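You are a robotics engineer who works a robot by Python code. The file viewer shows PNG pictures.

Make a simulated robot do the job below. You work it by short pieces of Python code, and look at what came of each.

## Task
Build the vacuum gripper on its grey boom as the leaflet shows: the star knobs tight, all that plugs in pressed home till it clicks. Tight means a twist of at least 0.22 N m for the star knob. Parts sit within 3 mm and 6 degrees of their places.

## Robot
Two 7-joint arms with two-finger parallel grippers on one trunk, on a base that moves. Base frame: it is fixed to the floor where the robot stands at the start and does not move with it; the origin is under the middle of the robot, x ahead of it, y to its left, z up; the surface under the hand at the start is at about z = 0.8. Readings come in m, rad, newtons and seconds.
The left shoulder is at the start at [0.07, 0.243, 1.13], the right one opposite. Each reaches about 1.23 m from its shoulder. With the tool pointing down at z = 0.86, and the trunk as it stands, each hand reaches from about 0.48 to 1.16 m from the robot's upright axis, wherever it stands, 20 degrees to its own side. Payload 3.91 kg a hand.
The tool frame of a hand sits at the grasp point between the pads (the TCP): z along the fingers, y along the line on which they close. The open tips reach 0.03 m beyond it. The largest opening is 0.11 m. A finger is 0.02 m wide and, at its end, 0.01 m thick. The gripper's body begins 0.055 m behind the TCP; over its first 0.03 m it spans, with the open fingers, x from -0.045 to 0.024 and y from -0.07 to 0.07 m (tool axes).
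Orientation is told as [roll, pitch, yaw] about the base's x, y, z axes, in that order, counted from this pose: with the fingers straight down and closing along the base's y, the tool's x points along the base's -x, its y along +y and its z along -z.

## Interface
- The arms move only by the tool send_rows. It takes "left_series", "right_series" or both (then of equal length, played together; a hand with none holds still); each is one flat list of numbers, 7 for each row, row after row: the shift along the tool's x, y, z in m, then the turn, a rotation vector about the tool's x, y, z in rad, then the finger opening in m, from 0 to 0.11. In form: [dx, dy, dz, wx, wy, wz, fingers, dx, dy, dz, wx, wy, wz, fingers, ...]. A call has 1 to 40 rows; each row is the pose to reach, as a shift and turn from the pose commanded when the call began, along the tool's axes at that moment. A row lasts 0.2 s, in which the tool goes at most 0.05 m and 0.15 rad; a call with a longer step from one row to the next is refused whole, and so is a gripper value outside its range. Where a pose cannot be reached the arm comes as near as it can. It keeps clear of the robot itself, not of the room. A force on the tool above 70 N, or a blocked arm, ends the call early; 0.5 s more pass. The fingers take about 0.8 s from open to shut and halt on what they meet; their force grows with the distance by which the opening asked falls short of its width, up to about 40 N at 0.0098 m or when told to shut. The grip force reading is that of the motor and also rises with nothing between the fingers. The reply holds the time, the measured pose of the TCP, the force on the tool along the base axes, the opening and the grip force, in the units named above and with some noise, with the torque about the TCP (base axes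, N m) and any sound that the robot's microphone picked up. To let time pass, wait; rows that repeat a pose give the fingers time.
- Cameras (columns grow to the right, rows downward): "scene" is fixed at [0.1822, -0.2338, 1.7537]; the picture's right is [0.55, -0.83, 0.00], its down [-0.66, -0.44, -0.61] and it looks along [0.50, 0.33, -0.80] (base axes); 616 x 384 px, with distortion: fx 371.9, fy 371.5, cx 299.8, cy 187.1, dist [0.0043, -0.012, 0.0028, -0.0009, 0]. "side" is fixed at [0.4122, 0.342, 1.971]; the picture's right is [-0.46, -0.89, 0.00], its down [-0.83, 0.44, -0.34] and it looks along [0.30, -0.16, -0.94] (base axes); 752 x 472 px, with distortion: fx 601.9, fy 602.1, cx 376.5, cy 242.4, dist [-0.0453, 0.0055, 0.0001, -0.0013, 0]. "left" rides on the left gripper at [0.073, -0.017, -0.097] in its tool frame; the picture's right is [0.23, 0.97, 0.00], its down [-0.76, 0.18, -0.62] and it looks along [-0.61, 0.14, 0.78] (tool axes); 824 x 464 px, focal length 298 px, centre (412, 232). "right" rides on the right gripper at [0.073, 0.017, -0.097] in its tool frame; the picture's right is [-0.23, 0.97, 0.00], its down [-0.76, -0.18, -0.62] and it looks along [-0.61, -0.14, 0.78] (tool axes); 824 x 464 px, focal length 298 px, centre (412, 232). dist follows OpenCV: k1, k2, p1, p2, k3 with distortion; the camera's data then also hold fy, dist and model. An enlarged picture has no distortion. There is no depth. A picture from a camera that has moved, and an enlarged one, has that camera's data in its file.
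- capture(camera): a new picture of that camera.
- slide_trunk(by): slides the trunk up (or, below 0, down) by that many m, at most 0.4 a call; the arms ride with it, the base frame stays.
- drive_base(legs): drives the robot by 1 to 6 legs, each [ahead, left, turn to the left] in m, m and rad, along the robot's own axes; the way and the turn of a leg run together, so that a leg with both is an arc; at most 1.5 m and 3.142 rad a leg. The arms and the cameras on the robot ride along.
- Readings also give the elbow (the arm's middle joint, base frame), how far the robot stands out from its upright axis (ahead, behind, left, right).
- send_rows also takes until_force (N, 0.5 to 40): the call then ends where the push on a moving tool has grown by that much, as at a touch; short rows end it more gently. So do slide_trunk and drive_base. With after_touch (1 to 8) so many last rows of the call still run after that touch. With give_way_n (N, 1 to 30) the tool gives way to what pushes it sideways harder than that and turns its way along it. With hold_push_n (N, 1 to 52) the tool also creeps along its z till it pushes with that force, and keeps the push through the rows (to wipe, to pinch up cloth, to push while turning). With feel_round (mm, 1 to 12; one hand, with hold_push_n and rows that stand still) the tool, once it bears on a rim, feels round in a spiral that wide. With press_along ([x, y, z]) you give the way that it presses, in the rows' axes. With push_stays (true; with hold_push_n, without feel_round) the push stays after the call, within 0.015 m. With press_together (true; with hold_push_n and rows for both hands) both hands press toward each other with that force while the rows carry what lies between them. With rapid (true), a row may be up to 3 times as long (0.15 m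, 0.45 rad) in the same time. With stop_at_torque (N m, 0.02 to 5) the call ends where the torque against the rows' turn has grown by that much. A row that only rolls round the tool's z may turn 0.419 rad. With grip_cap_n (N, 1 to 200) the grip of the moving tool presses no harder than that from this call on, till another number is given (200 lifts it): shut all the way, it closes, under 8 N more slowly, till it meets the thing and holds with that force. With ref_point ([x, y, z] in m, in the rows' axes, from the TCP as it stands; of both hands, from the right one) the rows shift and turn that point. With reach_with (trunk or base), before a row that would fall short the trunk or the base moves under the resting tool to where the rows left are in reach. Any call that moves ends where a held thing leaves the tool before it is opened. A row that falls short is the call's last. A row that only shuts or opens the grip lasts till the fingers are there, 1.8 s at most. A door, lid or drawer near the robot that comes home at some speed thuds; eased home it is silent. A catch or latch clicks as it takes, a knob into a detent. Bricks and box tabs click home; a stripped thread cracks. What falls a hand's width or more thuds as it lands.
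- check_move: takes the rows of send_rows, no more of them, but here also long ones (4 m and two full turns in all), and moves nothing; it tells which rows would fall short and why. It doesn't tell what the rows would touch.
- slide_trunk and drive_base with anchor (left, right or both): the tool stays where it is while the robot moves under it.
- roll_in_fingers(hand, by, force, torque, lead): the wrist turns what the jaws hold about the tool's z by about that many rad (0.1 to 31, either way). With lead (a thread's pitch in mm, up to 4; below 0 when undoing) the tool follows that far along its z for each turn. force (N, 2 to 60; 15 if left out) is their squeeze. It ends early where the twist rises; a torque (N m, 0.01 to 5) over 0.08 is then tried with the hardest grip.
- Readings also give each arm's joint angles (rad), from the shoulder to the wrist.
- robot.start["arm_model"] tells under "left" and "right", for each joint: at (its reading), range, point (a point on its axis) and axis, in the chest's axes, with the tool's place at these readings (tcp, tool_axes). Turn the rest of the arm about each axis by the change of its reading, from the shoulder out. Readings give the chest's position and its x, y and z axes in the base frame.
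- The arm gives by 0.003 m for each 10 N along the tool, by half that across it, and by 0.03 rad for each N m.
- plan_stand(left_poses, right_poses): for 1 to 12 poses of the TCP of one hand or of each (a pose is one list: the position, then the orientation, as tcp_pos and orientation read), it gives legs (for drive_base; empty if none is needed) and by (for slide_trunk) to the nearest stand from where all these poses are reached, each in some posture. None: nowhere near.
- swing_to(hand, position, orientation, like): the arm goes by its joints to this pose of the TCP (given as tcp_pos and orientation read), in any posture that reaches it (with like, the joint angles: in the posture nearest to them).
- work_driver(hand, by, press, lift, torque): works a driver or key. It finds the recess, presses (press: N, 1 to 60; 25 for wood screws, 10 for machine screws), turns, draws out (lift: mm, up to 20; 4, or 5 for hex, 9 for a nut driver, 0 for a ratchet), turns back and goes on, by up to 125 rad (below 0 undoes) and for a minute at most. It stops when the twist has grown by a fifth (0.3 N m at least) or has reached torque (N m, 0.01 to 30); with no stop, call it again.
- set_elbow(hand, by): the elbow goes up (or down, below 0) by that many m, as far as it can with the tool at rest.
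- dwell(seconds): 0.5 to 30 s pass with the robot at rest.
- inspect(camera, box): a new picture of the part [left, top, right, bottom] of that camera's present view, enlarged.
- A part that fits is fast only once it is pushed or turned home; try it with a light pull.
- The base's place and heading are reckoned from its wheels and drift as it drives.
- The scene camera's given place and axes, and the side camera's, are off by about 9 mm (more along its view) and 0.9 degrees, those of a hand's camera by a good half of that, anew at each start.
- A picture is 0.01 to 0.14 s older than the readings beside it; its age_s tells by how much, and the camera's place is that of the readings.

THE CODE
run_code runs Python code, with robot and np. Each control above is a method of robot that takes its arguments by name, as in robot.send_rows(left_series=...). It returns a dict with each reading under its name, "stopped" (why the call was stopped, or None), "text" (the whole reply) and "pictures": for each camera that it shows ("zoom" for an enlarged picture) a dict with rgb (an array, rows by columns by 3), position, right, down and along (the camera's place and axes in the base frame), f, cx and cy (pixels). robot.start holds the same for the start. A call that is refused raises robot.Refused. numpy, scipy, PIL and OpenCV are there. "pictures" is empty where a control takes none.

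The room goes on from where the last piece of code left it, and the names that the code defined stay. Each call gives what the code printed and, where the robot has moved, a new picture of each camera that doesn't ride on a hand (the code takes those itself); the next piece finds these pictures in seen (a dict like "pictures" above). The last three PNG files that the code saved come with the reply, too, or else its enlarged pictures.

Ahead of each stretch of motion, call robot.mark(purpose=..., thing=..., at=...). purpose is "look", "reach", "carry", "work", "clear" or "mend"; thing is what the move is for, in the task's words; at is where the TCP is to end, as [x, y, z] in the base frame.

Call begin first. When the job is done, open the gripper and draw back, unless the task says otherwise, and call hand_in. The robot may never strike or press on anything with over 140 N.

Request:
begin()

```text
The code runs in /workdir/runs/start0.
time_s: 0.0
left_tcp_pos: [0.5985, 0.3471, 1.1614]
left_orientation: [-0.002, 0.002, 0.0]
left_force: [-1.4, 0.1, -0.9]
left_wrist_torque: [0.0, 0.0, -0.01]
left_grip_width: 0.11
left_finger_force: 0.0
left_joint angles: [1.517, 1.119, -1.011, 2.122, -1.314, 2.012, -2.087]
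left_elbow: [0.3389, 0.7166, 1.1357]
right_tcp_pos: [0.8824, -0.0344, 1.1283]
right_orientation: [-0.003, 0.0, -0.001]
right_force: [1.1, 0.1, 0.1]
right_wrist_torque: [0.03, 0.01, -0.03]
right_grip_width: 0.1099
right_finger_force: 0.1
right_joint angles: [1.506, 0.346, -1.073, 1.386, 1.401, -2.018, 0.984]
right_elbow: [0.5891, -0.3958, 1.1127]
trunk travel left (down, up): [-0.575, 0.365]
robot x, y, heading: [-0.0006, -0.0015, 0.0]
stands out: [0.947, 0.27, 0.812, 0.49]
chest position: [0.0105, 0.0032, 1.1289]
chest axes: [[1.0, 0.0, -0.01], [0.0, 1.0, -0.0027], [0.01, 0.0027, 0.9999]]
at 0 s; pictures: scene, side
```

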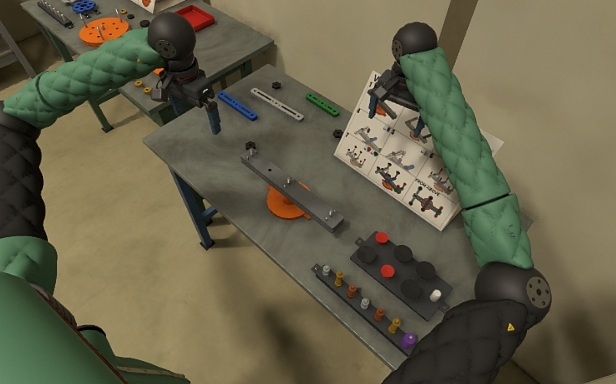

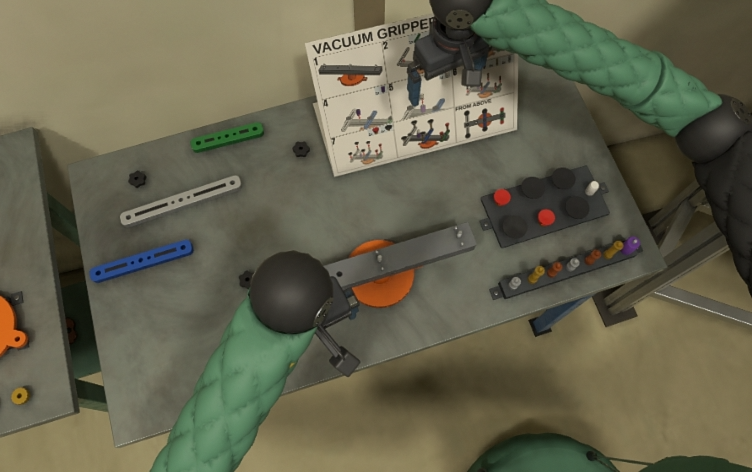

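```python
import os
from PIL import Image
print(robot.start.keys())
def save(p,name,scale=1):
    im=Image.fromarray(np.asarray(p['rgb']).astype(np.uint8))
    if scale!=1: im=im.resize((int(im.width*scale),int(im.height*scale)),Image.LANCZOS)
    im.save(name); return name
r=robot.inspect(camera='side',box=[300,10,530,180]); save(r['pictures']['zoom'],'a.png'); print(r['text'], r['pictures']['zoom']['rgb'].shape)
r=robot.capture(camera='right'); save(r['pictures']['right'],'b.png'); print({k:v for k,v in r['pictures']['right'].items() if k!='rgb'})
r=robot.capture(camera='left'); save(r['pictures']['left'],'c.png')
print(robot.start['arm_model'])
```

```text
dict_keys(['stopped', 'text', 'time_s', 'left_tcp_pos', 'left_orientation', 'left_force', 'left_wrist_torque', 'left_grip_width', 'left_finger_force', 'left_joint angles', 'left_elbow', 'right_tcp_pos', 'right_orientation', 'right_force', 'right_wrist_torque', 'right_grip_width', 'right_finger_force', 'right_joint angles', 'right_elbow', 'trunk travel left (down, up)', 'robot x, y, heading', 'stands out', 'chest position', 'chest axes', 'pictures', 'arm_model'])
2.74 times; it has an f, cx and cy of its own (472, 752, 3)
{'position': array([ 0.8088, -0.0172,  1.2251]), 'right': array([ 0.2303,  0.9731, -0.0017]), 'down': array([ 0.7617, -0.1792,  0.6227]), 'along': array([ 0.6057, -0.1447, -0.7825]), 'f': 297.8, 'cx': 412.0, 'cy': 232.0, 'age_s': 0.044}
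{'left': {'at': [1.51739, 1.11928, -1.0102, 2.12319, -1.31458, 2.01219, -2.08776], 'range': [[-1.15192, 2.96706], [-0.40143, 2.56563], [-2.56563, 2.56563], [0.03491, 2.51327], [-2.86234, 2.86234], [-2.00713, 2.00713], [-3.00197, 3.00197]], 'point': [[0.0587, 0.1528, 0.0018], [0.0587, 0.2395, 0.002], [0.1294, 0.3855, -0.0007], [0.3235, 0.7124, 0.0115], [0.4227, 0.6077, 0.0897], [0.5718, 0.3403, 0.2363], [0.5728, 0.3406, 0.1813]], 'axis': [[0.0, -1.0, -0.0027], [0.0433, -0.0027, 0.9991], [-0.4358, -0.8999, 0.0165], [0.4413, -0.2296, -0.8675], [-0.4391, 0.7878, -0.4319], [0.8689, 0.4947, 0.0189], [-0.019, -0.0048, 0.9998]], 'slides': [False, False, False, False, False, False, False], 'tcp': [0.5754, 0.3412, 0.0463], 'tool_axes': [[-0.9998, -0.0004, -0.019], [-0.0005, 1.0, 0.0048], [0.019, 0.0048, -0.9998]]}, 'right': {'at': [1.50622, 0.3447, -1.0739, 1.38509, 1.40202, -2.01743, 0.98454], 'range': [[-1.15192, 2.96706], [-0.40143, 2.56563], [-2.56563, 2.56563], [0.03491, 2.51327], [-2.86234, 2.86234], [-2.00713, 2.00713], [-3.00197, 3.00197]], 'point': [[0.0587, -0.1589, 0.0009], [0.0587, -0.2455, 0.0007], [0.2112, -0.3003, -0.0078], [0.5789, -0.3975, -0.0104], [0.6894, -0.2958, 0.0555], [0.8559, -0.0413, 0.2063], [0.857, -0.0411, 0.1513]], 'axis': [[0.0, -1.0, -0.0027], [-0.0546, 0.0027, -0.9985], [0.9398, -0.3378, -0.0523], [-0.1128, -0.451, 0.8854], [0.4906, 0.7496, 0.4444], [0.8328, -0.5534, 0.014], [0.0193, 0.0038, -0.9998]], 'slides': [False, False, False, False, False, False, False], 'tcp': [0.8596, -0.0406, 0.0163], 'tool_axes': [[-0.9998, 0.0002, -0.0193], [0.0001, 1.0, 0.0038], [0.0193, 0.0038, -0.9998]]}}
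at 0 s; pictures: a.png, b.png, c.png
```

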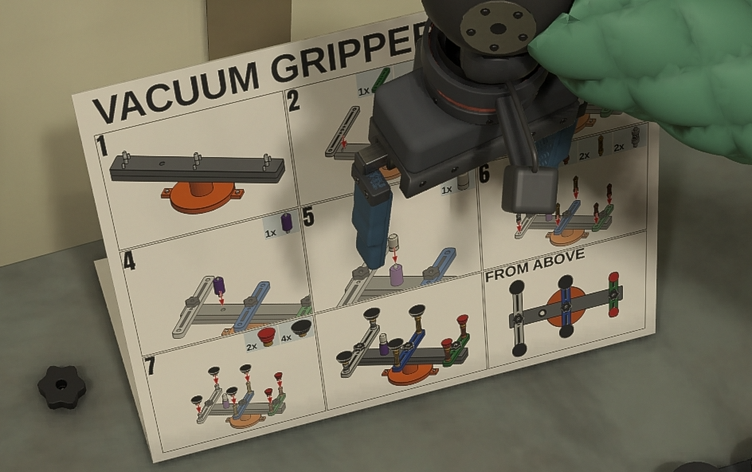

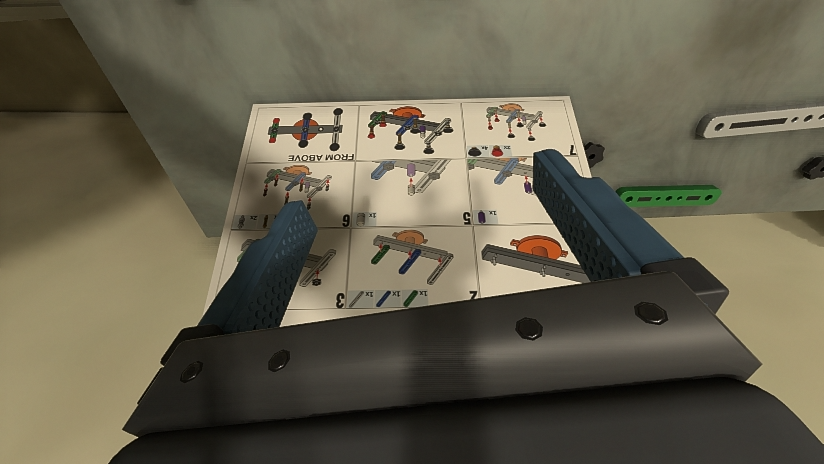

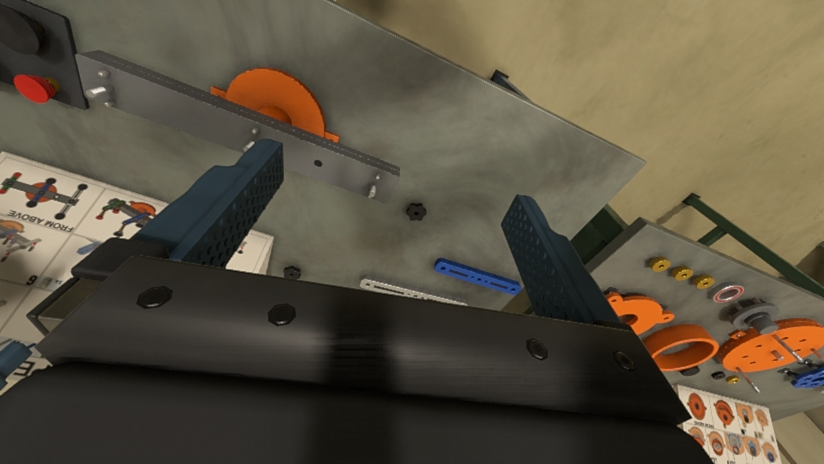

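```python
def zoom(cam,box,name,rot=False):
    r=robot.inspect(camera=cam,box=box); p=r['pictures']['zoom']
    im=Image.fromarray(np.asarray(p['rgb']).astype(np.uint8))
    if rot: im=im.rotate(180)
    im.save(name); return p
zoom('right',[245,95,365,170],'a.png',True)
zoom('right',[350,95,475,170],'b.png',True)
zoom('right',[460,92,590,165],'c.png',True)
```

```text
at 0 s; pictures: a.png, b.png, c.png
```

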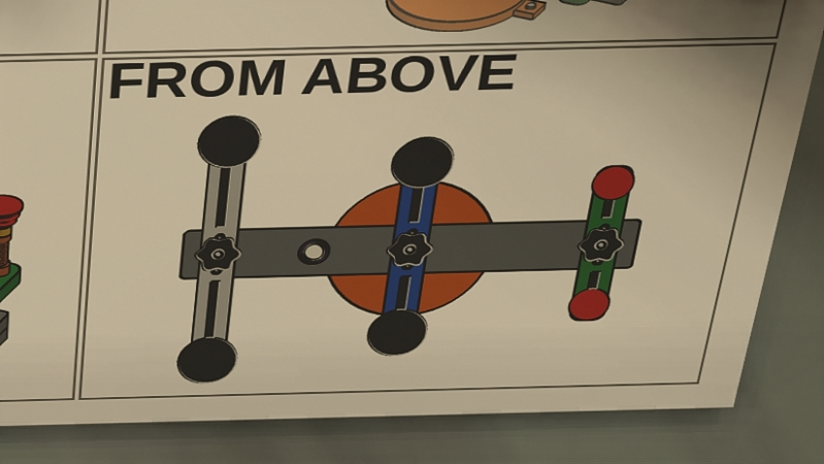

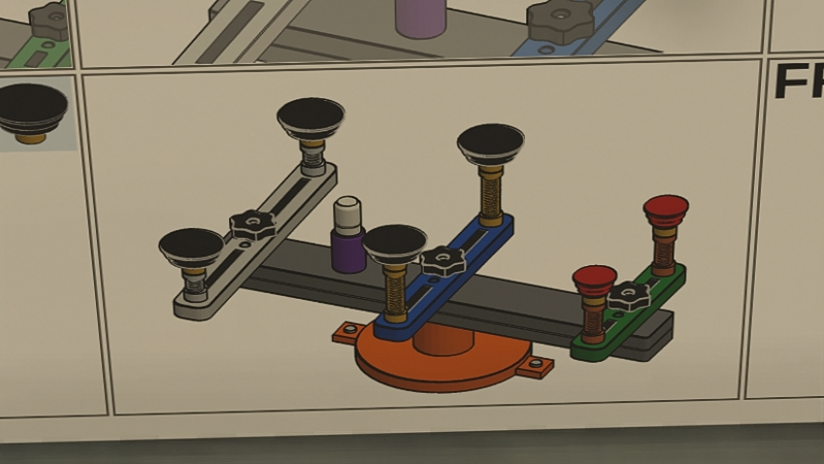

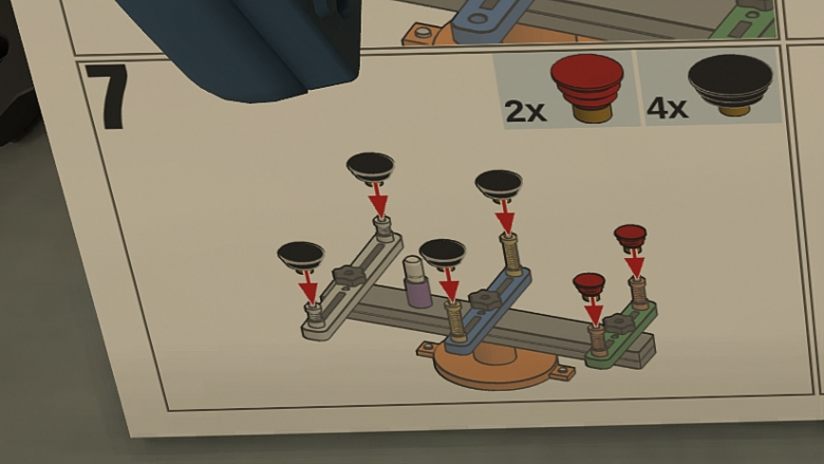

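```python
zoom('right',[225,158,360,234],'a.png',True)
zoom('right',[348,155,475,230],'b.png',True)
zoom('right',[460,152,590,228],'c.png',True)
```

```text
at 0 s; pictures: a.png, b.png, c.png
```

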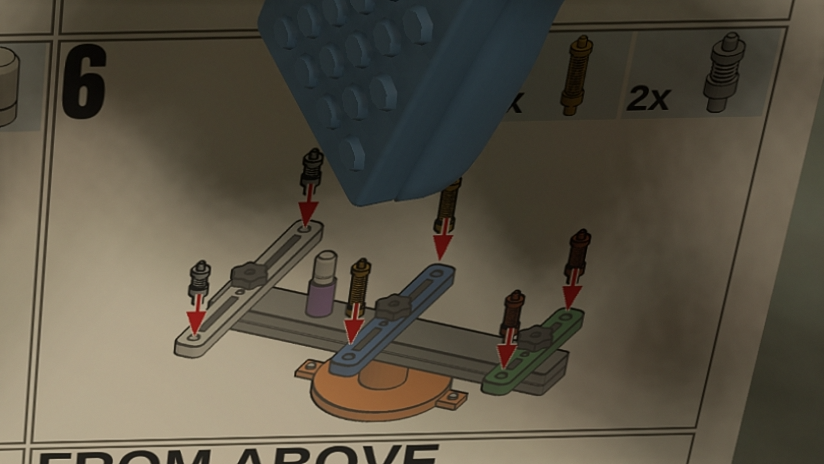

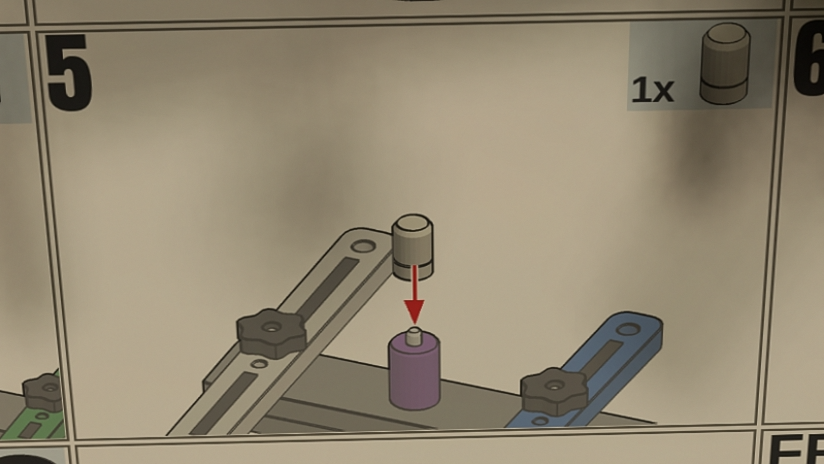

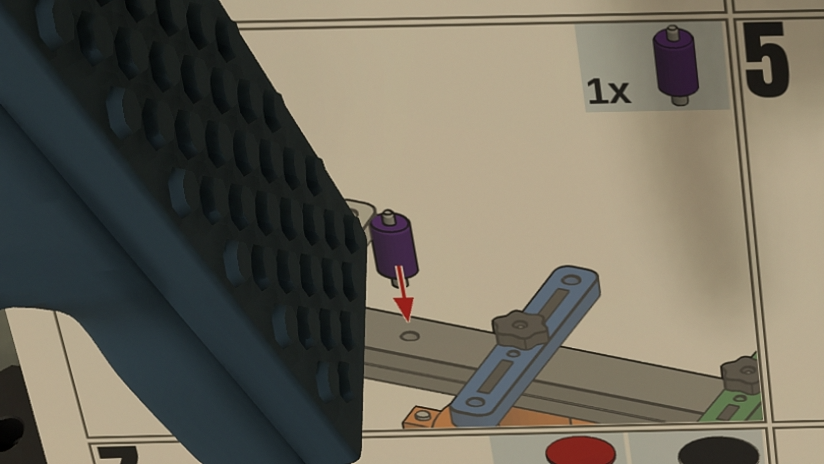

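```python
zoom('right',[215,225,360,315],'a.png',True)
zoom('right',[342,225,485,312],'b.png',True)
zoom('right',[470,220,610,305],'c.png',True)
```

```text
at 0 s; pictures: a.png, b.png, c.png
```

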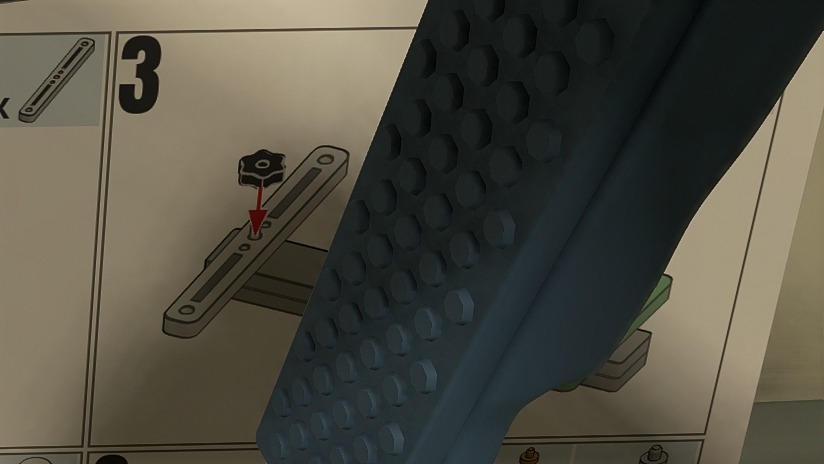

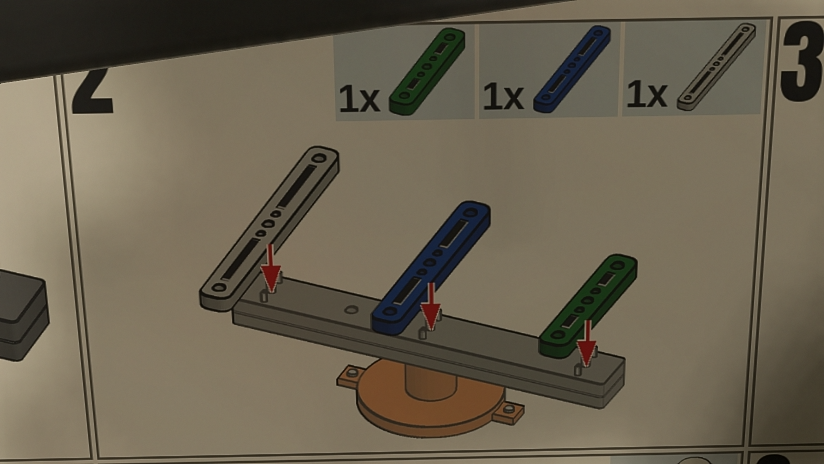

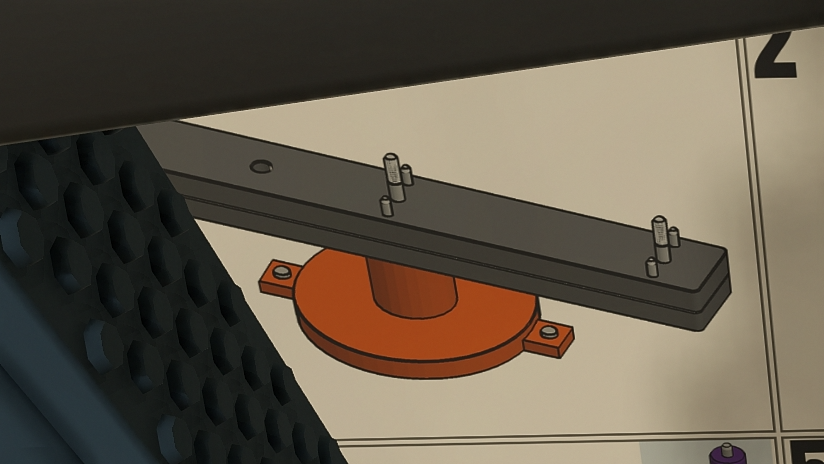

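```python
zoom('side',[470,155,660,310],'a.png')
zoom('side',[320,200,490,320],'b.png')
zoom('side',[80,110,330,300],'c.png')
```

```text
at 0 s; pictures: a.png, b.png, c.png
```

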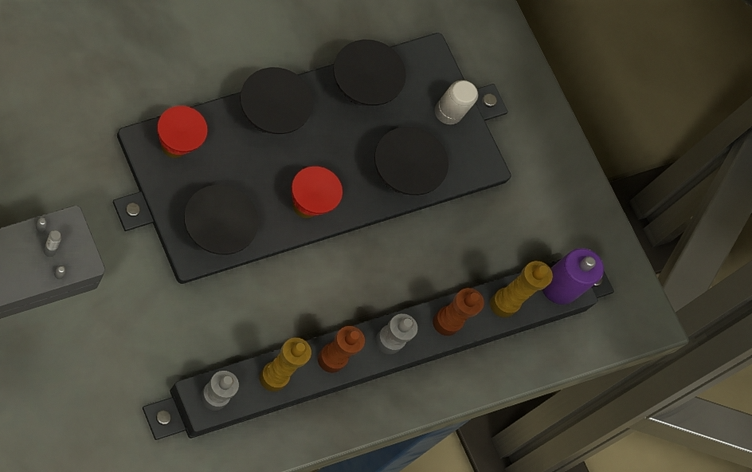

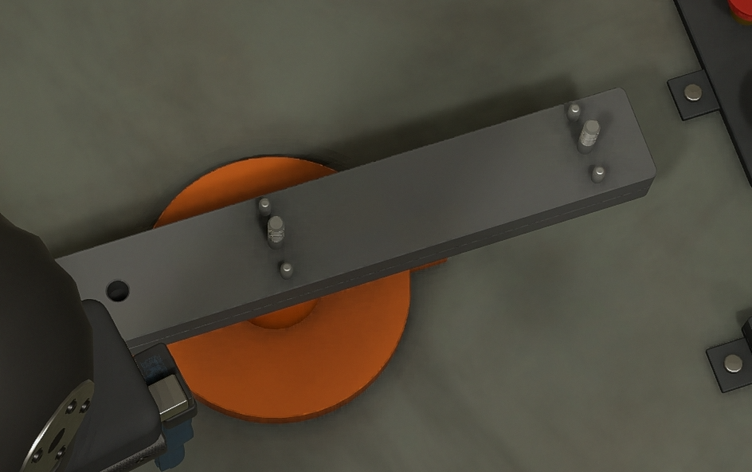

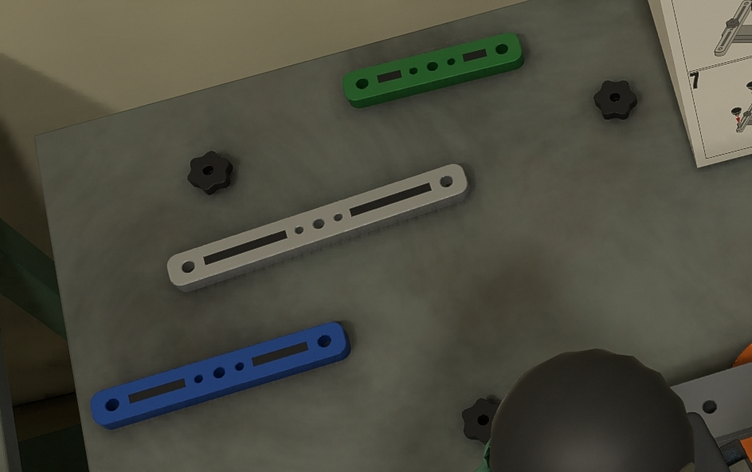

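```python
zoom('scene',[305,225,465,360],'a.png')
zoom('scene',[225,130,360,240],'b.png')
zoom('scene',[205,70,355,160],'c.png')
```

```text
at 0 s; pictures: a.png, b.png, c.png
```

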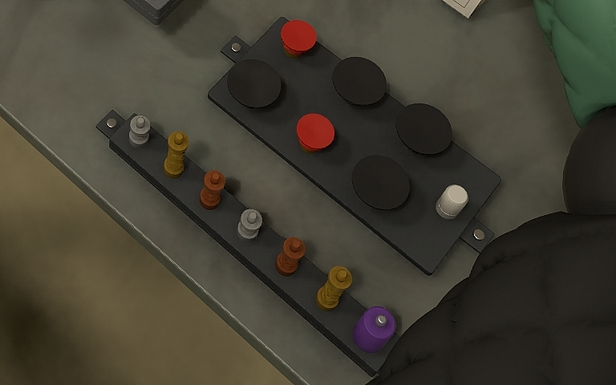

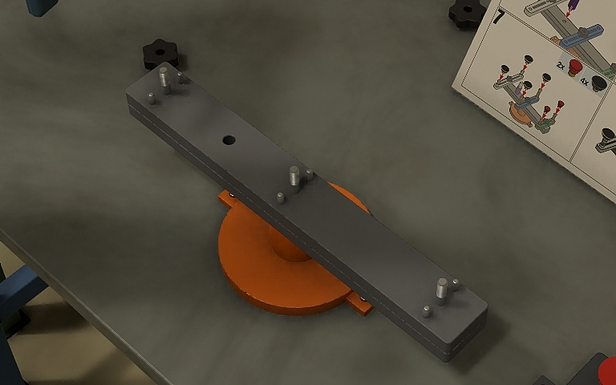

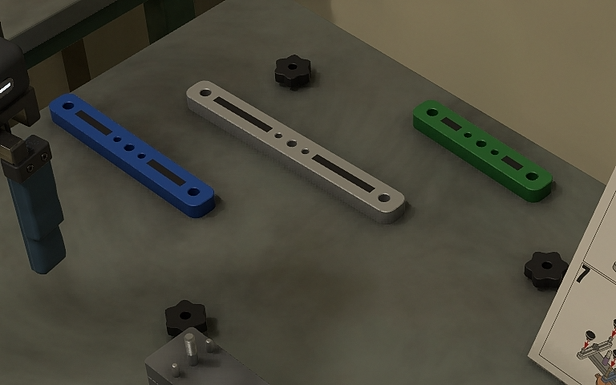

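```python
import cv2, pickle
from scipy.spatial.transform import Rotation as Rot
from PIL import ImageDraw
PICS={}
STATE=dict(robot.start)
R0=np.diag([-1.,1.,-1.])
def ori2R(o): return Rot.from_euler('xyz',o).as_matrix()@R0
def R2ori(R): return Rot.from_matrix(R@R0.T).as_euler('xyz')
def Z(cam,box,key,name=None):
    r=robot.inspect(camera=cam,box=[float(b) for b in box]); p=dict(r['pictures']['zoom']); p['cam']=cam
    p['reply']={k:v for k,v in r.items() if k!='pictures'}
    PICS[key]=p
    if name: Image.fromarray(np.asarray(p['rgb']).astype(np.uint8)).save(name)
    return p
p=Z('side',[470,155,660,310],'side_rack')
print({k:v for k,v in p.items() if k!='rgb'})
print({k:v for k,v in robot.start['pictures']['side'].items() if k!='rgb'})
print({k:v for k,v in robot.start['pictures']['scene'].items() if k!='rgb'})
Z('side',[320,200,490,320],'side_boom')
Z('side',[80,110,330,300],'side_bars')
Z('scene',[305,225,465,360],'scene_rack')
Z('scene',[225,130,360,240],'scene_boom')
Z('scene',[205,70,355,160],'scene_bars')
Z('left',[60,40,450,240],'left0_boom','a.png')
Z('left',[270,170,540,320],'left0_bars','b.png')
Z('right',[570,90,824,230],'right0_bars','c.png')
```

```text
{'position': array([0.4122, 0.342 , 1.971 ]), 'right': array([-0.4642, -0.8857,  0.    ]), 'down': array([-0.8325,  0.4363, -0.3413]), 'along': array([ 0.3023, -0.1584, -0.9399]), 'f': 1809.8, 'cx': -196.6, 'cy': 266.0, 'age_s': 0.018, 'cam': 'side', 'reply': {'stopped': None, 'text': '3.01 times; it has an f, cx and cy of its own', '3.01 times; it has an f, cx and cy of its own': ''}}
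{'position': array([0.4122, 0.342 , 1.971 ]), 'right': array([-0.4642, -0.8857,  0.    ]), 'down': array([-0.8325,  0.4363, -0.3413]), 'along': array([ 0.3023, -0.1584, -0.9399]), 'f': 601.9, 'cx': 376.5, 'cy': 242.4, 'fy': 602.1, 'dist': array([-0.0453,  0.0055,  0.0001, -0.0013,  0.    ]), 'model': 'radial', 'age_s': 0.018}
{'position': array([ 0.1822, -0.2338,  1.7537]), 'right': array([ 0.5516, -0.8341,  0.    ]), 'down': array([-0.664 , -0.4391, -0.6052]), 'along': array([ 0.5048,  0.3338, -0.7961]), 'f': 371.9, 'cx': 299.8, 'cy': 187.1, 'fy': 371.5, 'dist': array([ 0.0043, -0.012 ,  0.0028, -0.0009,  0.    ]), 'model': 'radial', 'age_s': 0.017}
at 0 s; pictures: a.png, b.png, c.png
```

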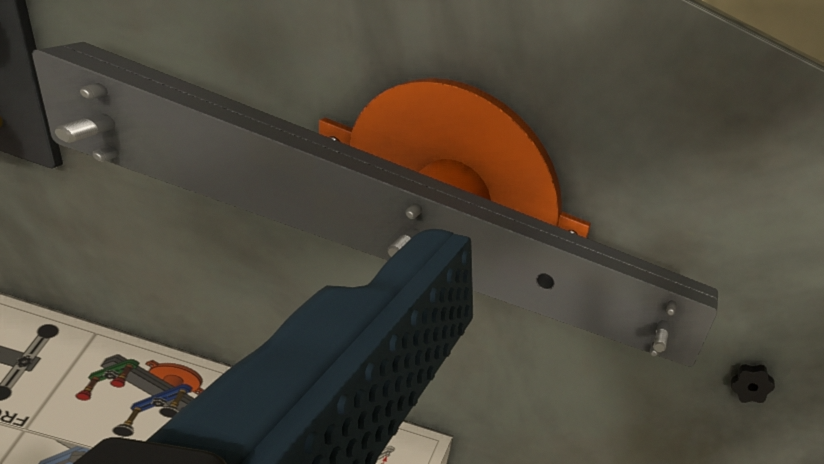

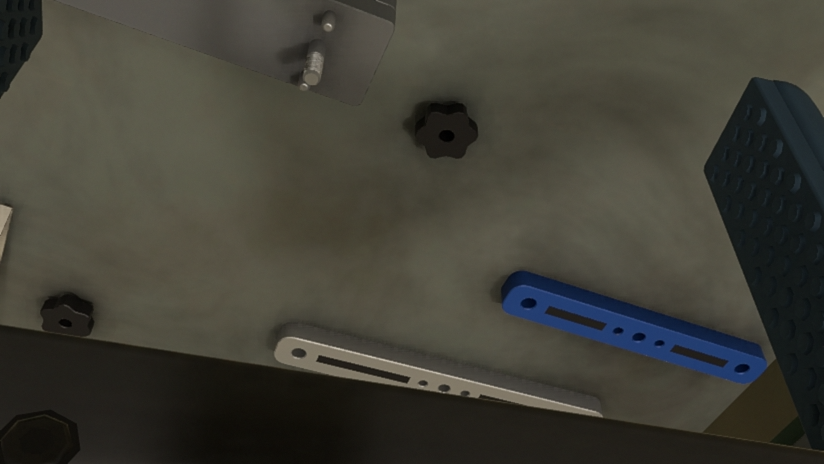

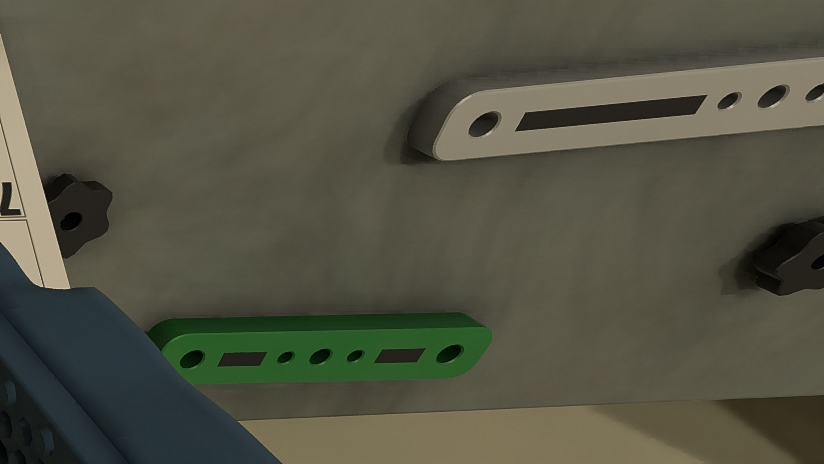

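```python
from scipy.optimize import least_squares
OBS=[]
def add(key,d,sig=1.0):
    global OBS
    OBS=[o for o in OBS if not(o[0]==key and o[1] in d)]
    for n,uv in d.items(): OBS.append((key,n,np.array(uv,float),sig))
add('side_bars',dict(Gl=(362,84),Gc=(432,66),Gr=(502,49),Wl=(188,267),Wc=(318.5,224),Wr=(446,181.5),Bl=(112,405),Bc=(219,372.5),Br=(324,341),K3=(208,170.5),K2=(615,97),K1=(483,420),H=(709.5,407)))
add('scene_bars',dict(Bl=(68,105),Bc=(129,147),Br=(193,191),Wl=(205,92),Wc=(291.5,143.5),Wr=(384,198),Gl=(432,112),Gc=(481,143.5),Gr=(532,176),K3=(293,67),K2=(547,265),K1=(186,316)))
add('left0_bars',dict(Br=(528,303),Bc=(638.5,336.5),Bl=(742,368),Wr=(299,353),Wc=(444,388),K1=(446.5,135.5),K2=(65,323)))
add('left0_boom',dict(H=(545.5,281),K1=(752.5,387),P3n=(87,92),S3=(64,134),P2n=(412,213),P1n=(671.5,311),S1=(659,346)),1.5)
add('right0_bars',dict(Wr=(484.5,124),Wc=(773,96.5),Gr=(192,359),Gc=(320,356),Gl=(450,353.5),K2=(71,221)))
add('side_boom',dict(H=(118,291),P2n=(287,268),P2f=(265,203),S2=(276,222),P3n=(600,172),P3f=(574,108),S3=(592,126)),1.5)
add('scene_boom',dict(H=(229,140),S1=(163,71),P1n=(152,96),P1f=(181,75),S2=(294,170),P2n=(280,196),P2f=(309,172),S3=(442,283),P3n=(427,309),P3f=(456,282),K1=(160,51)),1.5)
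add('side_rack',dict(g1=(227,381),y1=(299,348),b1=(354,336),g2=(406,324),b2=(474,297),y2=(541,271),pu=(589,262),r1=(182,129),cA=(276,100),cB=(370,72),cC=(221,217),r2=(317,189),cD=(411,159),wh=(463,92),sc1=(133,209),sc2=(490,99),sc3=(163,417)),1.5)
add('scene_rack',dict(g1=(139,121),y1=(177,136),b1=(214,176),g2=(251,215),b2=(294,243),y2=(339,272),pu=(381,320),r1=(298,35),cA=(359,80),cB=(424,128),cC=(254,83),r2=(315,131),cD=(381,181),wh=(456,195),sc1=(236,46),sc2=(479,234),sc3=(111,122)),1.5)
CAMS=['scene','side','left','right']
CAL={c:np.zeros(6) for c in CAMS}
PT={}
def campose(p,cal=None):
    cal=CAL[p['cam']] if cal is None else cal
    Rc=np.stack([p['right'],p['down'],p['along']],1).astype(float)
    u,_,vt=np.linalg.svd(Rc); Rc=u@vt
    return np.array(p['position'])+Rc@cal[:3], Rc@Rot.from_rotvec(cal[3:]).as_matrix()
def proj(p,X,cal=None):
    c,Rc=campose(p,cal); q=(np.asarray(X)-c)@Rc
    return np.stack([p['f']*q[...,0]/q[...,2]+p['cx'],p['f']*q[...,1]/q[...,2]+p['cy']],-1)
def ray(p,uv,cal=None):
    c,Rc=campose(p,cal); d=Rc@np.array([(uv[0]-p['cx'])/p['f'],(uv[1]-p['cy'])/p['f'],1]); return c,d/np.linalg.norm(d)
def onz(p,uv,z):
    c,d=ray(p,uv); return c+d*(z-c[2])/d[2]
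def tri(rays):
    A=np.zeros((3,3));b=np.zeros(3)
    for c,d in rays:
        M=np.eye(3)-np.outer(d,d);A+=M;b+=M@c
    return np.linalg.solve(A,b)
def BA(extra=None,verbose=True):
    names=sorted({o[1] for o in OBS}); names=[n for n in names if len({(PICS[o[0]]['cam'],tuple(np.round(PICS[o[0]]['position'],2))) for o in OBS if o[1]==n})>=2]
    obs=[o for o in OBS if o[1] in names]
    X0=np.array([PT[n] if n in PT else tri([ray(PICS[o[0]],o[2]) for o in obs if o[1]==n]) for n in names])
    idx={n:i for i,n in enumerate(names)}
    keys=sorted({o[0] for o in obs})
    grp={k:([idx[o[1]] for o in obs if o[0]==k],np.array([o[2] for o in obs if o[0]==k]),np.array([o[3] for o in obs if o[0]==k])) for k in keys}
    def f(x):
        cal={c:x[6*i:6*i+6] for i,c in enumerate(CAMS)}; X=x[24:].reshape(-1,3); res=[]
        for k in keys:
            ii,uv,s=grp[k]; p=PICS[k]
            res.append(((proj(p,X[ii],cal[p['cam']])-uv)/s[:,None]).ravel())
        for c in CAMS:
            s=1 if c in('scene','side') else .55
            res.append(cal[c]/(s*np.array([.005,.005,.008,.009,.009,.009])))
        if extra: res.append(extra({n:X[i] for n,i in idx.items()},cal))
        return np.concatenate(res)
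    s=least_squares(f,np.concatenate([np.concatenate([CAL[c] for c in CAMS]),X0.ravel()]),x_scale=0.001)
    for i,c in enumerate(CAMS): CAL[c]=s.x[6*i:6*i+6]
    cov=np.linalg.inv(s.jac.T@s.jac); sd=np.sqrt(np.diag(cov))
    for n,i in idx.items(): PT[n]=s.x[24+3*i:27+3*i]
    if verbose:
        print('cost',s.cost,len(s.fun))
        for c in CAMS: print(c,np.round(CAL[c]*1000,1))
        for n,i in idx.items(): print(n,np.round(PT[n],4),np.round(sd[24+3*i:27+3*i]*1000,1))
    for o in obs:
        e=proj(PICS[o[0]],PT[o[1]])-o[2]
        if np.linalg.norm(e)>2.5*o[3]: print('big',o[0],o[1],np.round(e,1))
np.set_printoptions(suppress=True,linewidth=160,precision=4)
def ex0(X,cal):
    zs=np.array([X[n][2] for n in ['Gl','Gc','Gr','Wl','Wc','Wr','Bl','Bc','Br']]); r=list((zs-zs.mean())/0.0003)
    zs=np.array([X[n][2] for n in ['K1','K2','K3']]); r+=list((zs-zs.mean())/0.0003)
    zs=np.array([X[n][2] for n in ['S1','S2','S3']]); r+=list((zs-zs.mean())/0.0003)
    zs=np.array([X[n][2] for n in ['sc1','sc2','sc3']]); r+=list((zs-zs.mean())/0.0003)
    return np.array(r)
BA(ex0)
```

```text
cost 9.686105132867981 234
scene [-1.1 -0.2 13.4 -0.8 -9.7 -0.2]
side [-1.4  3.2 -5.2 -2.8  2.7  3.7]
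left [ 1.9  2.3  1.9 -3.1  5.3 -1.2]
right [-4.4 -0.5 -1.2  1.7 -0.8 -1.9]
Bc [0.9683 0.5916 0.8131] [4.2 4.  5. ]
Bl [0.9829 0.6789 0.8131] [4.4 4.6 5. ]
Br [0.9536 0.5045 0.8131] [4.  3.5 5. ]
Gc [1.1513 0.3226 0.813 ] [5.1 3.  5. ]
Gl [1.1641 0.3848 0.8131] [5.2 3.2 5. ]
Gr [1.1384 0.2608 0.8131] [5.  2.7 5. ]
H [0.7319 0.2523 0.8822] [2.9 2.3 4.7]
K1 [0.829  0.4148 0.813 ] [3.3 3.  5. ]
K2 [1.0471 0.192  0.8131] [4.4 2.5 5. ]
K3 [1.1473 0.535  0.813 ] [5.2 4.  5. ]
P1n [0.7305 0.3346 0.8896] [3.4 2.6 5.2]
P2f [0.7354 0.17   0.8918] [3.  2.2 4.9]
P2n [0.7016 0.1761 0.8906] [2.8 2.2 4.6]
P3f [0.7083 0.012  0.8908] [3.  2.4 4.9]
P3n [0.6736 0.0179 0.8913] [2.8 2.4 4.4]
S1 [0.7457 0.331  0.9102] [3.1 2.6 4.3]
S2 [0.7188 0.1729 0.9102] [2.9 2.2 4.3]
S3 [0.6906 0.015  0.9102] [2.8 2.4 4.3]
Wc [1.0554 0.469  0.813 ] [4.6 3.5 5. ]
Wl [1.0697 0.5819 0.8131] [4.8 4.1 5. ]
Wr [1.0408 0.3568 0.8131] [4.4 2.9 5. ]
b1 [ 0.5523 -0.1308  0.8709] [3.  3.  5.4]
b2 [ 0.538  -0.2135  0.8717] [3.1 3.4 5.6]
cA [ 0.7255 -0.1944  0.835 ] [3.6 3.4 5.8]
cB [ 0.7131 -0.264   0.8353] [3.6 3.7 5.9]
cC [ 0.6693 -0.1139  0.8346] [3.2 3.  5.7]
cD [ 0.645  -0.2521  0.8347] [3.4 3.7 5.9]
g1 [ 0.5669 -0.048   0.8559] [2.9 2.7 5.4]
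g2 [ 0.5454 -0.172   0.8556] [3.  3.2 5.6]
pu [ 0.5238 -0.2981  0.8636] [3.2 3.9 5.9]
r1 [ 0.7372 -0.1251  0.8355] [3.5 3.  5.7]
r2 [ 0.6563 -0.1827  0.8347] [3.3 3.3 5.8]
sc1 [ 0.7109 -0.0758  0.8031] [3.4 2.8 5.5]
sc2 [ 0.6637 -0.345   0.803 ] [3.5 4.2 5.5]
sc3 [ 0.5734 -0.0155  0.8031] [2.9 2.6 5.5]
wh [ 0.6697 -0.3122  0.8352] [3.6 4.  6.1]
y1 [ 0.5597 -0.0888  0.8871] [2.9 2.8 5.2]
y2 [ 0.5307 -0.2537  0.887 ] [3.1 3.6 5.5]
at 0 s; pictures: none, as the robot has not moved
```

```python
Z('side',[0,0,752,472],'side_all'); Z('scene',[0,0,616,384],'scene_all')
Image.fromarray(PICS['side_all']['rgb']).save('a.png')
Image.fromarray(PICS['scene_all']['rgb']).save('b.png')
ps=PICS['side_all'];pc=PICS['scene_all']
for uv in [(113,448),(63,165),(668,268),(334,176),(517,131)]: print(uv,onz(ps,uv,0.8))
for uv in [(143,140),(268,64),(334,155),(441,231)]: print(uv,onz(pc,uv,0.8))
print('leaflet top left',tri([ray(ps,(305,41)),ray(pc,(373,71))]))
for n in 'WBG':
    d=PT[n+'l']-PT[n+'r']; print(n,np.linalg.norm(d),np.degrees(np.arctan2(d[1],d[0])))
d=PT['S1']-PT['S3']; print(np.linalg.norm(d),np.degrees(np.arctan2(d[1],d[0])))
def P(x,y,z,yaw): return [float(x),float(y),float(z),0,0,float(np.radians(yaw))]
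L=[P(*PT['Wc'][:2],.83,82),P(*PT['Bc'][:2],.83,80),P(*PT['Gc'][:2],.83,78),P(*PT['Gc'][:2],.95,78),P(*PT['K3'][:2],.83,30),P(*PT['K3'][:2],.95,30),P(*PT['K2'][:2],.83,80),P(*PT['S1'][:2],.92,-10),P(*PT['S3'][:2],.92,-10)]
Rr=[P(*PT['g1'][:2],.86,80),P(*PT['pu'][:2],.86,80),P(*PT['wh'][:2],.86,80),P(*PT['r1'][:2],.86,80),P(.857,.311,.95,80),P(.634,.35,.95,80),P(*PT['g1'][:2],1.0,80)]
r=robot.plan_stand(left_poses=L,right_poses=Rr); print(r['text'])
pos=[robot.capture(camera='left') for i in range(5)]
print(pos[0].keys())
print(np.array([np.r_[p['pictures']['left']['position'],p['pictures']['left']['along']] for p in pos]))
```

```text
(113, 448) [0.6481 0.778  0.8   ]
(63, 165) [1.27   0.6772 0.8   ]
(668, 268) [ 0.4435 -0.3698  0.8   ]
(334, 176) [0.9625 0.1541 0.8   ]
(517, 131) [ 0.8689 -0.2668  0.8   ]
(143, 140) [0.6547 0.766  0.8   ]
(268, 64) [1.272  0.6662 0.8   ]
(334, 155) [0.9697 0.1565 0.8   ]
(441, 231) [ 0.8821 -0.2605  0.8   ]
leaflet top left [1.1092 0.122  1.0702]
W 0.2269343541192283 82.6882293601284
B 0.1769283088557324 80.44573851693428
G 0.12668793401046363 78.30283515103058
0.3207330095056662 80.1029463053362
legs: [[0.15, 0.15, 0.0], [0.0, 0.0, -0.524]]
by: 0.0
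dict_keys(['stopped', 'text', 'taken', 'pictures'])
[[ 0.5254  0.3304  1.2575  0.6053  0.1426 -0.7831]
 [ 0.5254  0.3304  1.2575  0.6053  0.1426 -0.7831]
 [ 0.5254  0.3304  1.2575  0.6053  0.1426 -0.7831]
 [ 0.5254  0.3304  1.2575  0.6053  0.1426 -0.7831]
 [ 0.5254  0.3304  1.2575  0.6053  0.1426 -0.7831]]
at 0 s; pictures: scene, side, a.png, b.png
```

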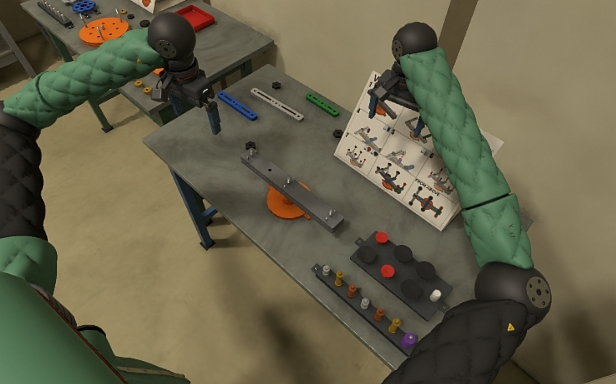

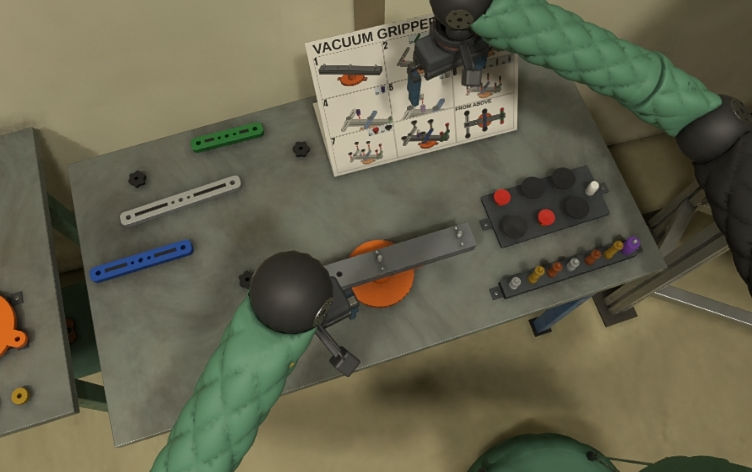

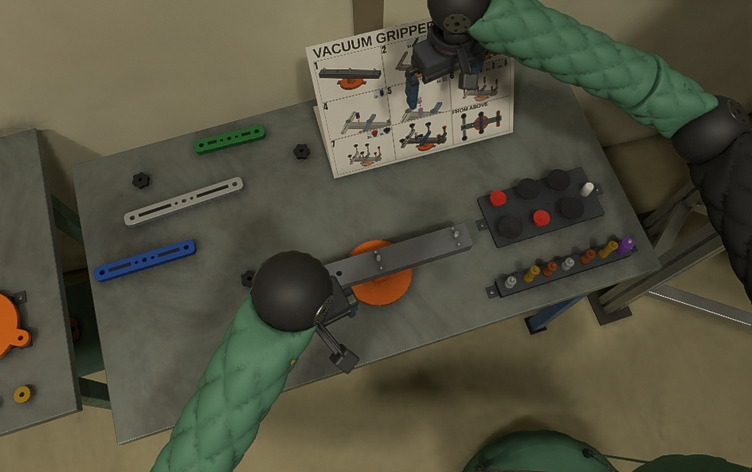

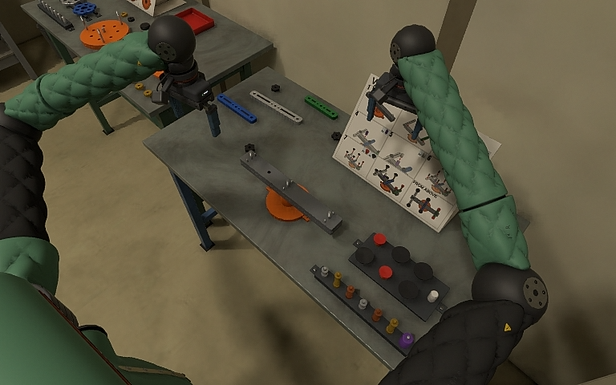

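```python
AM=robot.start['arm_model']
def fk(h,q):
    m=AM[h]; R=np.eye(3); t=np.zeros(3); el=None
    for i in range(7):
        a=np.array(m['axis'][i]); a=a/np.linalg.norm(a); p=np.array(m['point'][i])
        Ri=Rot.from_rotvec(a*(q[i]-m['at'][i])).as_matrix()
        if i==3: el=R@p+t
        t=R@(p-Ri@p)+t; R=R@Ri
    return R@np.array(m['tcp'])+t, R@np.array(m['tool_axes']).T, el
def Ryaw(deg): return ori2R([0,0,np.radians(deg)])
def ik(h,pos,R,base,q0,dz=0):
    Rb=Rot.from_euler('z',base[2]).as_matrix(); c=np.array([base[0],base[1],1.129+dz])+Rb@np.array([.0105,.003,0])
    pl=Rb.T@(np.array(pos)-c); Rl=Rb.T@R; rg=np.array(AM[h]['range'])
    def f(q):
        p,Rq,_=fk(h,q); return np.r_[(p-pl)*10,Rot.from_matrix(Rq@Rl.T).as_rotvec()*2,0.02*(q-q0)]
    s=least_squares(f,np.clip(q0,rg[:,0]+.06,rg[:,1]-.06),bounds=(rg[:,0]+.05,rg[:,1]-.05))
    return s.x,np.linalg.norm(s.fun[:6]),Rb@fk(h,s.x)[2]+c
base=(0.08,0.12,np.radians(-17))
for h,lst in [('left',[(*PT['Wc'][:2],.83,82),(*PT['S1'][:2],.92,-10),(*PT['Bc'][:2],.83,80),(*PT['S2'][:2],.97,-10),(*PT['Gc'][:2],.83,78),(*PT['Gc'][:2],.95,78),(*PT['S3'][:2],.97,-10),(*PT['K3'][:2],.83,30),(*PT['K2'][:2],.83,-10),(*PT['K2'][:2],.83,170)]),
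   ('right',[(*PT['pu'][:2],.86,80),(*PT['pu'][:2],1.0,80),(*PT['H'][:2],.95,80),(*PT['g1'][:2],.87,80),(*PT['g1'][:2],1.0,80),(.857,.311,.97,80),(.634,.35,.97,80),(*PT['g1'][:2],.87,-10),(.857,.311,.97,-10),(*PT['wh'][:2],.86,-10),(*PT['r1'][:2],.86,35)])]:
    q=np.array(AM[h]['at'])
    for x,y,z,yw in lst:
        q,e,el=ik(h,[x,y,z],Ryaw(yw),base,q); print(h,np.round([x,y,z,yw],2),np.round(q,2),round(e,3),np.round(el,2))
```

```text
left [ 1.06  0.47  0.83 82.  ] [ 1.17  1.08 -1.2   1.36 -1.75  1.55 -1.17] 0.0 [0.61 0.69 1.04]
left [  0.75   0.33   0.92 -10.  ] [ 1.18  1.32 -1.19  2.22 -1.64  1.63 -2.14] 0.0 [0.52 0.78 1.08]
left [ 0.97  0.59  0.83 80.  ] [ 1.1   1.34 -1.21  1.53 -1.67  1.47 -1.27] 0.0 [0.51 0.78 1.07]
left [  0.72   0.17   0.97 -10.  ] [ 1.32  1.01 -1.22  2.23 -1.59  1.76 -1.82] 0.0 [0.64 0.66 1.07]
left [ 1.15  0.32  0.83 78.  ] [ 1.29  0.76 -1.27  1.04 -1.79  1.56 -1.24] 0.0 [0.7  0.55 1.03]
left [ 1.15  0.32  0.95 78.  ] [ 1.41  0.78 -1.25  1.06 -1.77  1.7  -1.23] 0.0 [0.71 0.55 1.08]
left [  0.69   0.01   0.97 -10.  ] [ 1.38  0.68 -1.3   2.13 -1.61  1.77 -1.6 ] 0.0 [0.73 0.5  1.06]
left [ 1.15  0.53  0.83 30.  ] [ 1.3   0.96 -1.32  0.95 -1.71  1.51 -2.34] 0.0 [0.66 0.64 1.05]
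left [  1.05   0.19   0.83 -10.  ] [ 1.31  0.78 -1.38  1.38 -1.75  1.55 -2.43] 0.0 [0.7  0.55 1.04]
left [  1.05   0.19   0.83 170.  ] [ 1.16  0.74 -1.12  1.38 -1.89  1.67  0.68] 0.001 [0.69 0.54 0.98]
right [ 0.52 -0.3   0.86 80.  ] [ 1.14  1.12 -1.28  2.32  1.38 -1.63 -0.53] 0.0 [ 0.17 -0.66  1.03]
right [ 0.52 -0.3   1.   80.  ] [ 1.32  1.11 -1.15  2.33  1.63 -1.79 -0.49] 0.0 [ 0.19 -0.66  1.08]
right [ 0.73  0.25  0.95 80.  ] [ 1.39 -0.06 -1.4   1.65  1.42 -1.77 -0.02] 0.0 [ 0.6  -0.22  1.05]
right [ 0.57 -0.05  0.87 80.  ] [ 1.26  0.59 -1.42  2.28  1.37 -1.71 -0.04] 0.0 [ 0.43 -0.52  1.  ]
right [ 0.57 -0.05  1.   80.  ] [ 1.42  0.57 -1.29  2.28  1.61 -1.81  0.01] 0.0 [ 0.45 -0.52  1.07]
right [ 0.86  0.31  0.97 80.  ] [ 1.5  -0.24 -1.43  1.21  1.45 -1.7  -0.26] 0.0 [ 0.62 -0.12  1.1 ]
right [ 0.63  0.35  0.97 80.  ] [ 1.46 -0.21 -1.44  1.71  1.49 -1.74  0.21] 0.0 [ 0.61 -0.14  1.08]
right [  0.57  -0.05   0.87 -10.  ] [ 1.2   0.59 -1.36  2.28  1.34 -1.77  1.52] 0.0 [ 0.42 -0.52  0.97]
right [  0.86   0.31   0.97 -10.  ] [ 1.43 -0.25 -1.35  1.21  1.36 -1.76  1.3 ] 0.0 [ 0.61 -0.12  1.07]
right [  0.67  -0.31   0.86 -10.  ] [ 1.24  0.93 -1.33  2.    1.39 -1.64  0.92] 0.0 [ 0.28 -0.62  1.02]
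right [ 0.74 -0.13  0.86 35.  ] [ 1.3   0.58 -1.41  1.9   1.37 -1.66  0.38] 0.0 [ 0.43 -0.52  1.01]
at 0 s; pictures: none, as the robot has not moved
```

```python
def upd(r):
    for k,v in r.items():
        if k not in('pictures','text'): STATE[k]=v
    return r
robot.mark(purpose='reach',thing='white cross bar (stand from which all parts are in reach)',at=[0.754,0.277,1.16])
r=upd(robot.drive_base(legs=[[0.0614,0.1305,-0.297]])); print(r['text'])
```

```text
time_s: 2.1
left_tcp_pos: [0.7532, 0.2779, 1.162]
left_orientation: [-0.001, 0.002, -0.295]
left_force: [-1.0, -0.5, 0.1]
left_wrist_torque: [0.01, -0.02, -0.04]
left_grip_width: 0.11
left_finger_force: 0.1
left_joint angles: [1.517, 1.119, -1.011, 2.122, -1.314, 2.012, -2.087]
left_elbow: [0.6051, 0.7054, 1.1379]
right_tcp_pos: [0.9117, -0.1692, 1.1283]
right_orientation: [-0.005, 0.002, -0.295]
right_force: [-0.2, -0.9, 0.1]
right_wrist_torque: [-0.01, 0.01, 0.0]
right_grip_width: 0.1099
right_finger_force: 0.1
right_joint angles: [1.506, 0.346, -1.073, 1.388, 1.403, -2.019, 0.986]
right_elbow: [0.5262, -0.4274, 1.1139]
trunk travel left (down, up): [-0.575, 0.365]
robot x, y, heading: [0.0796, 0.1228, -0.297]
stands out: [0.947, 0.27, 0.812, 0.49]
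chest position: [0.0911, 0.1195, 1.129]
chest axes: [[0.9568, -0.2904, -0.01], [0.2904, 0.9569, -0.0028], [0.0104, -0.0002, 0.9999]]
at 2 s; pictures: scene, side
```

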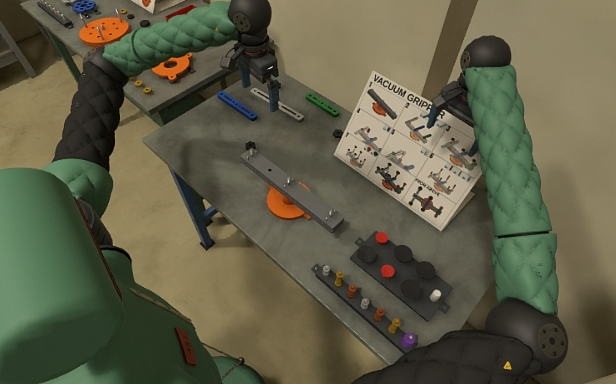

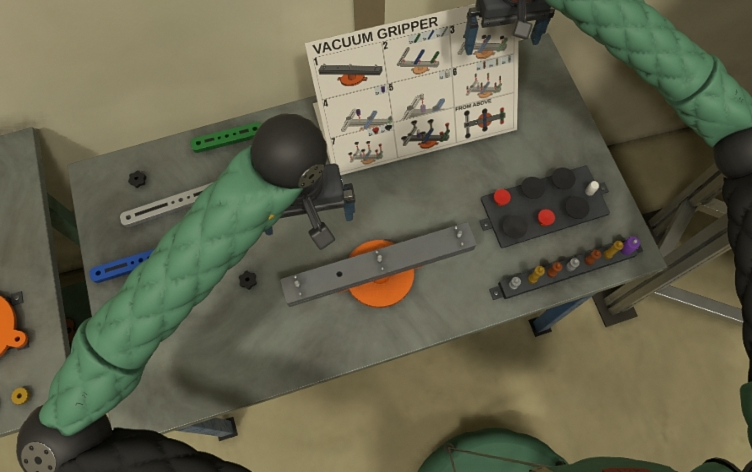

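```python
zoom('side',[440,20,525,110],'a.png')
Z('side',[265,205,490,320],'side_boom2','b.png')
Z('left',[0,0,824,464],'left1_all','c.png')
Z('right',[0,0,824,464],'right1_all')
```

```text
at 2 s; pictures: a.png, b.png, c.png
```

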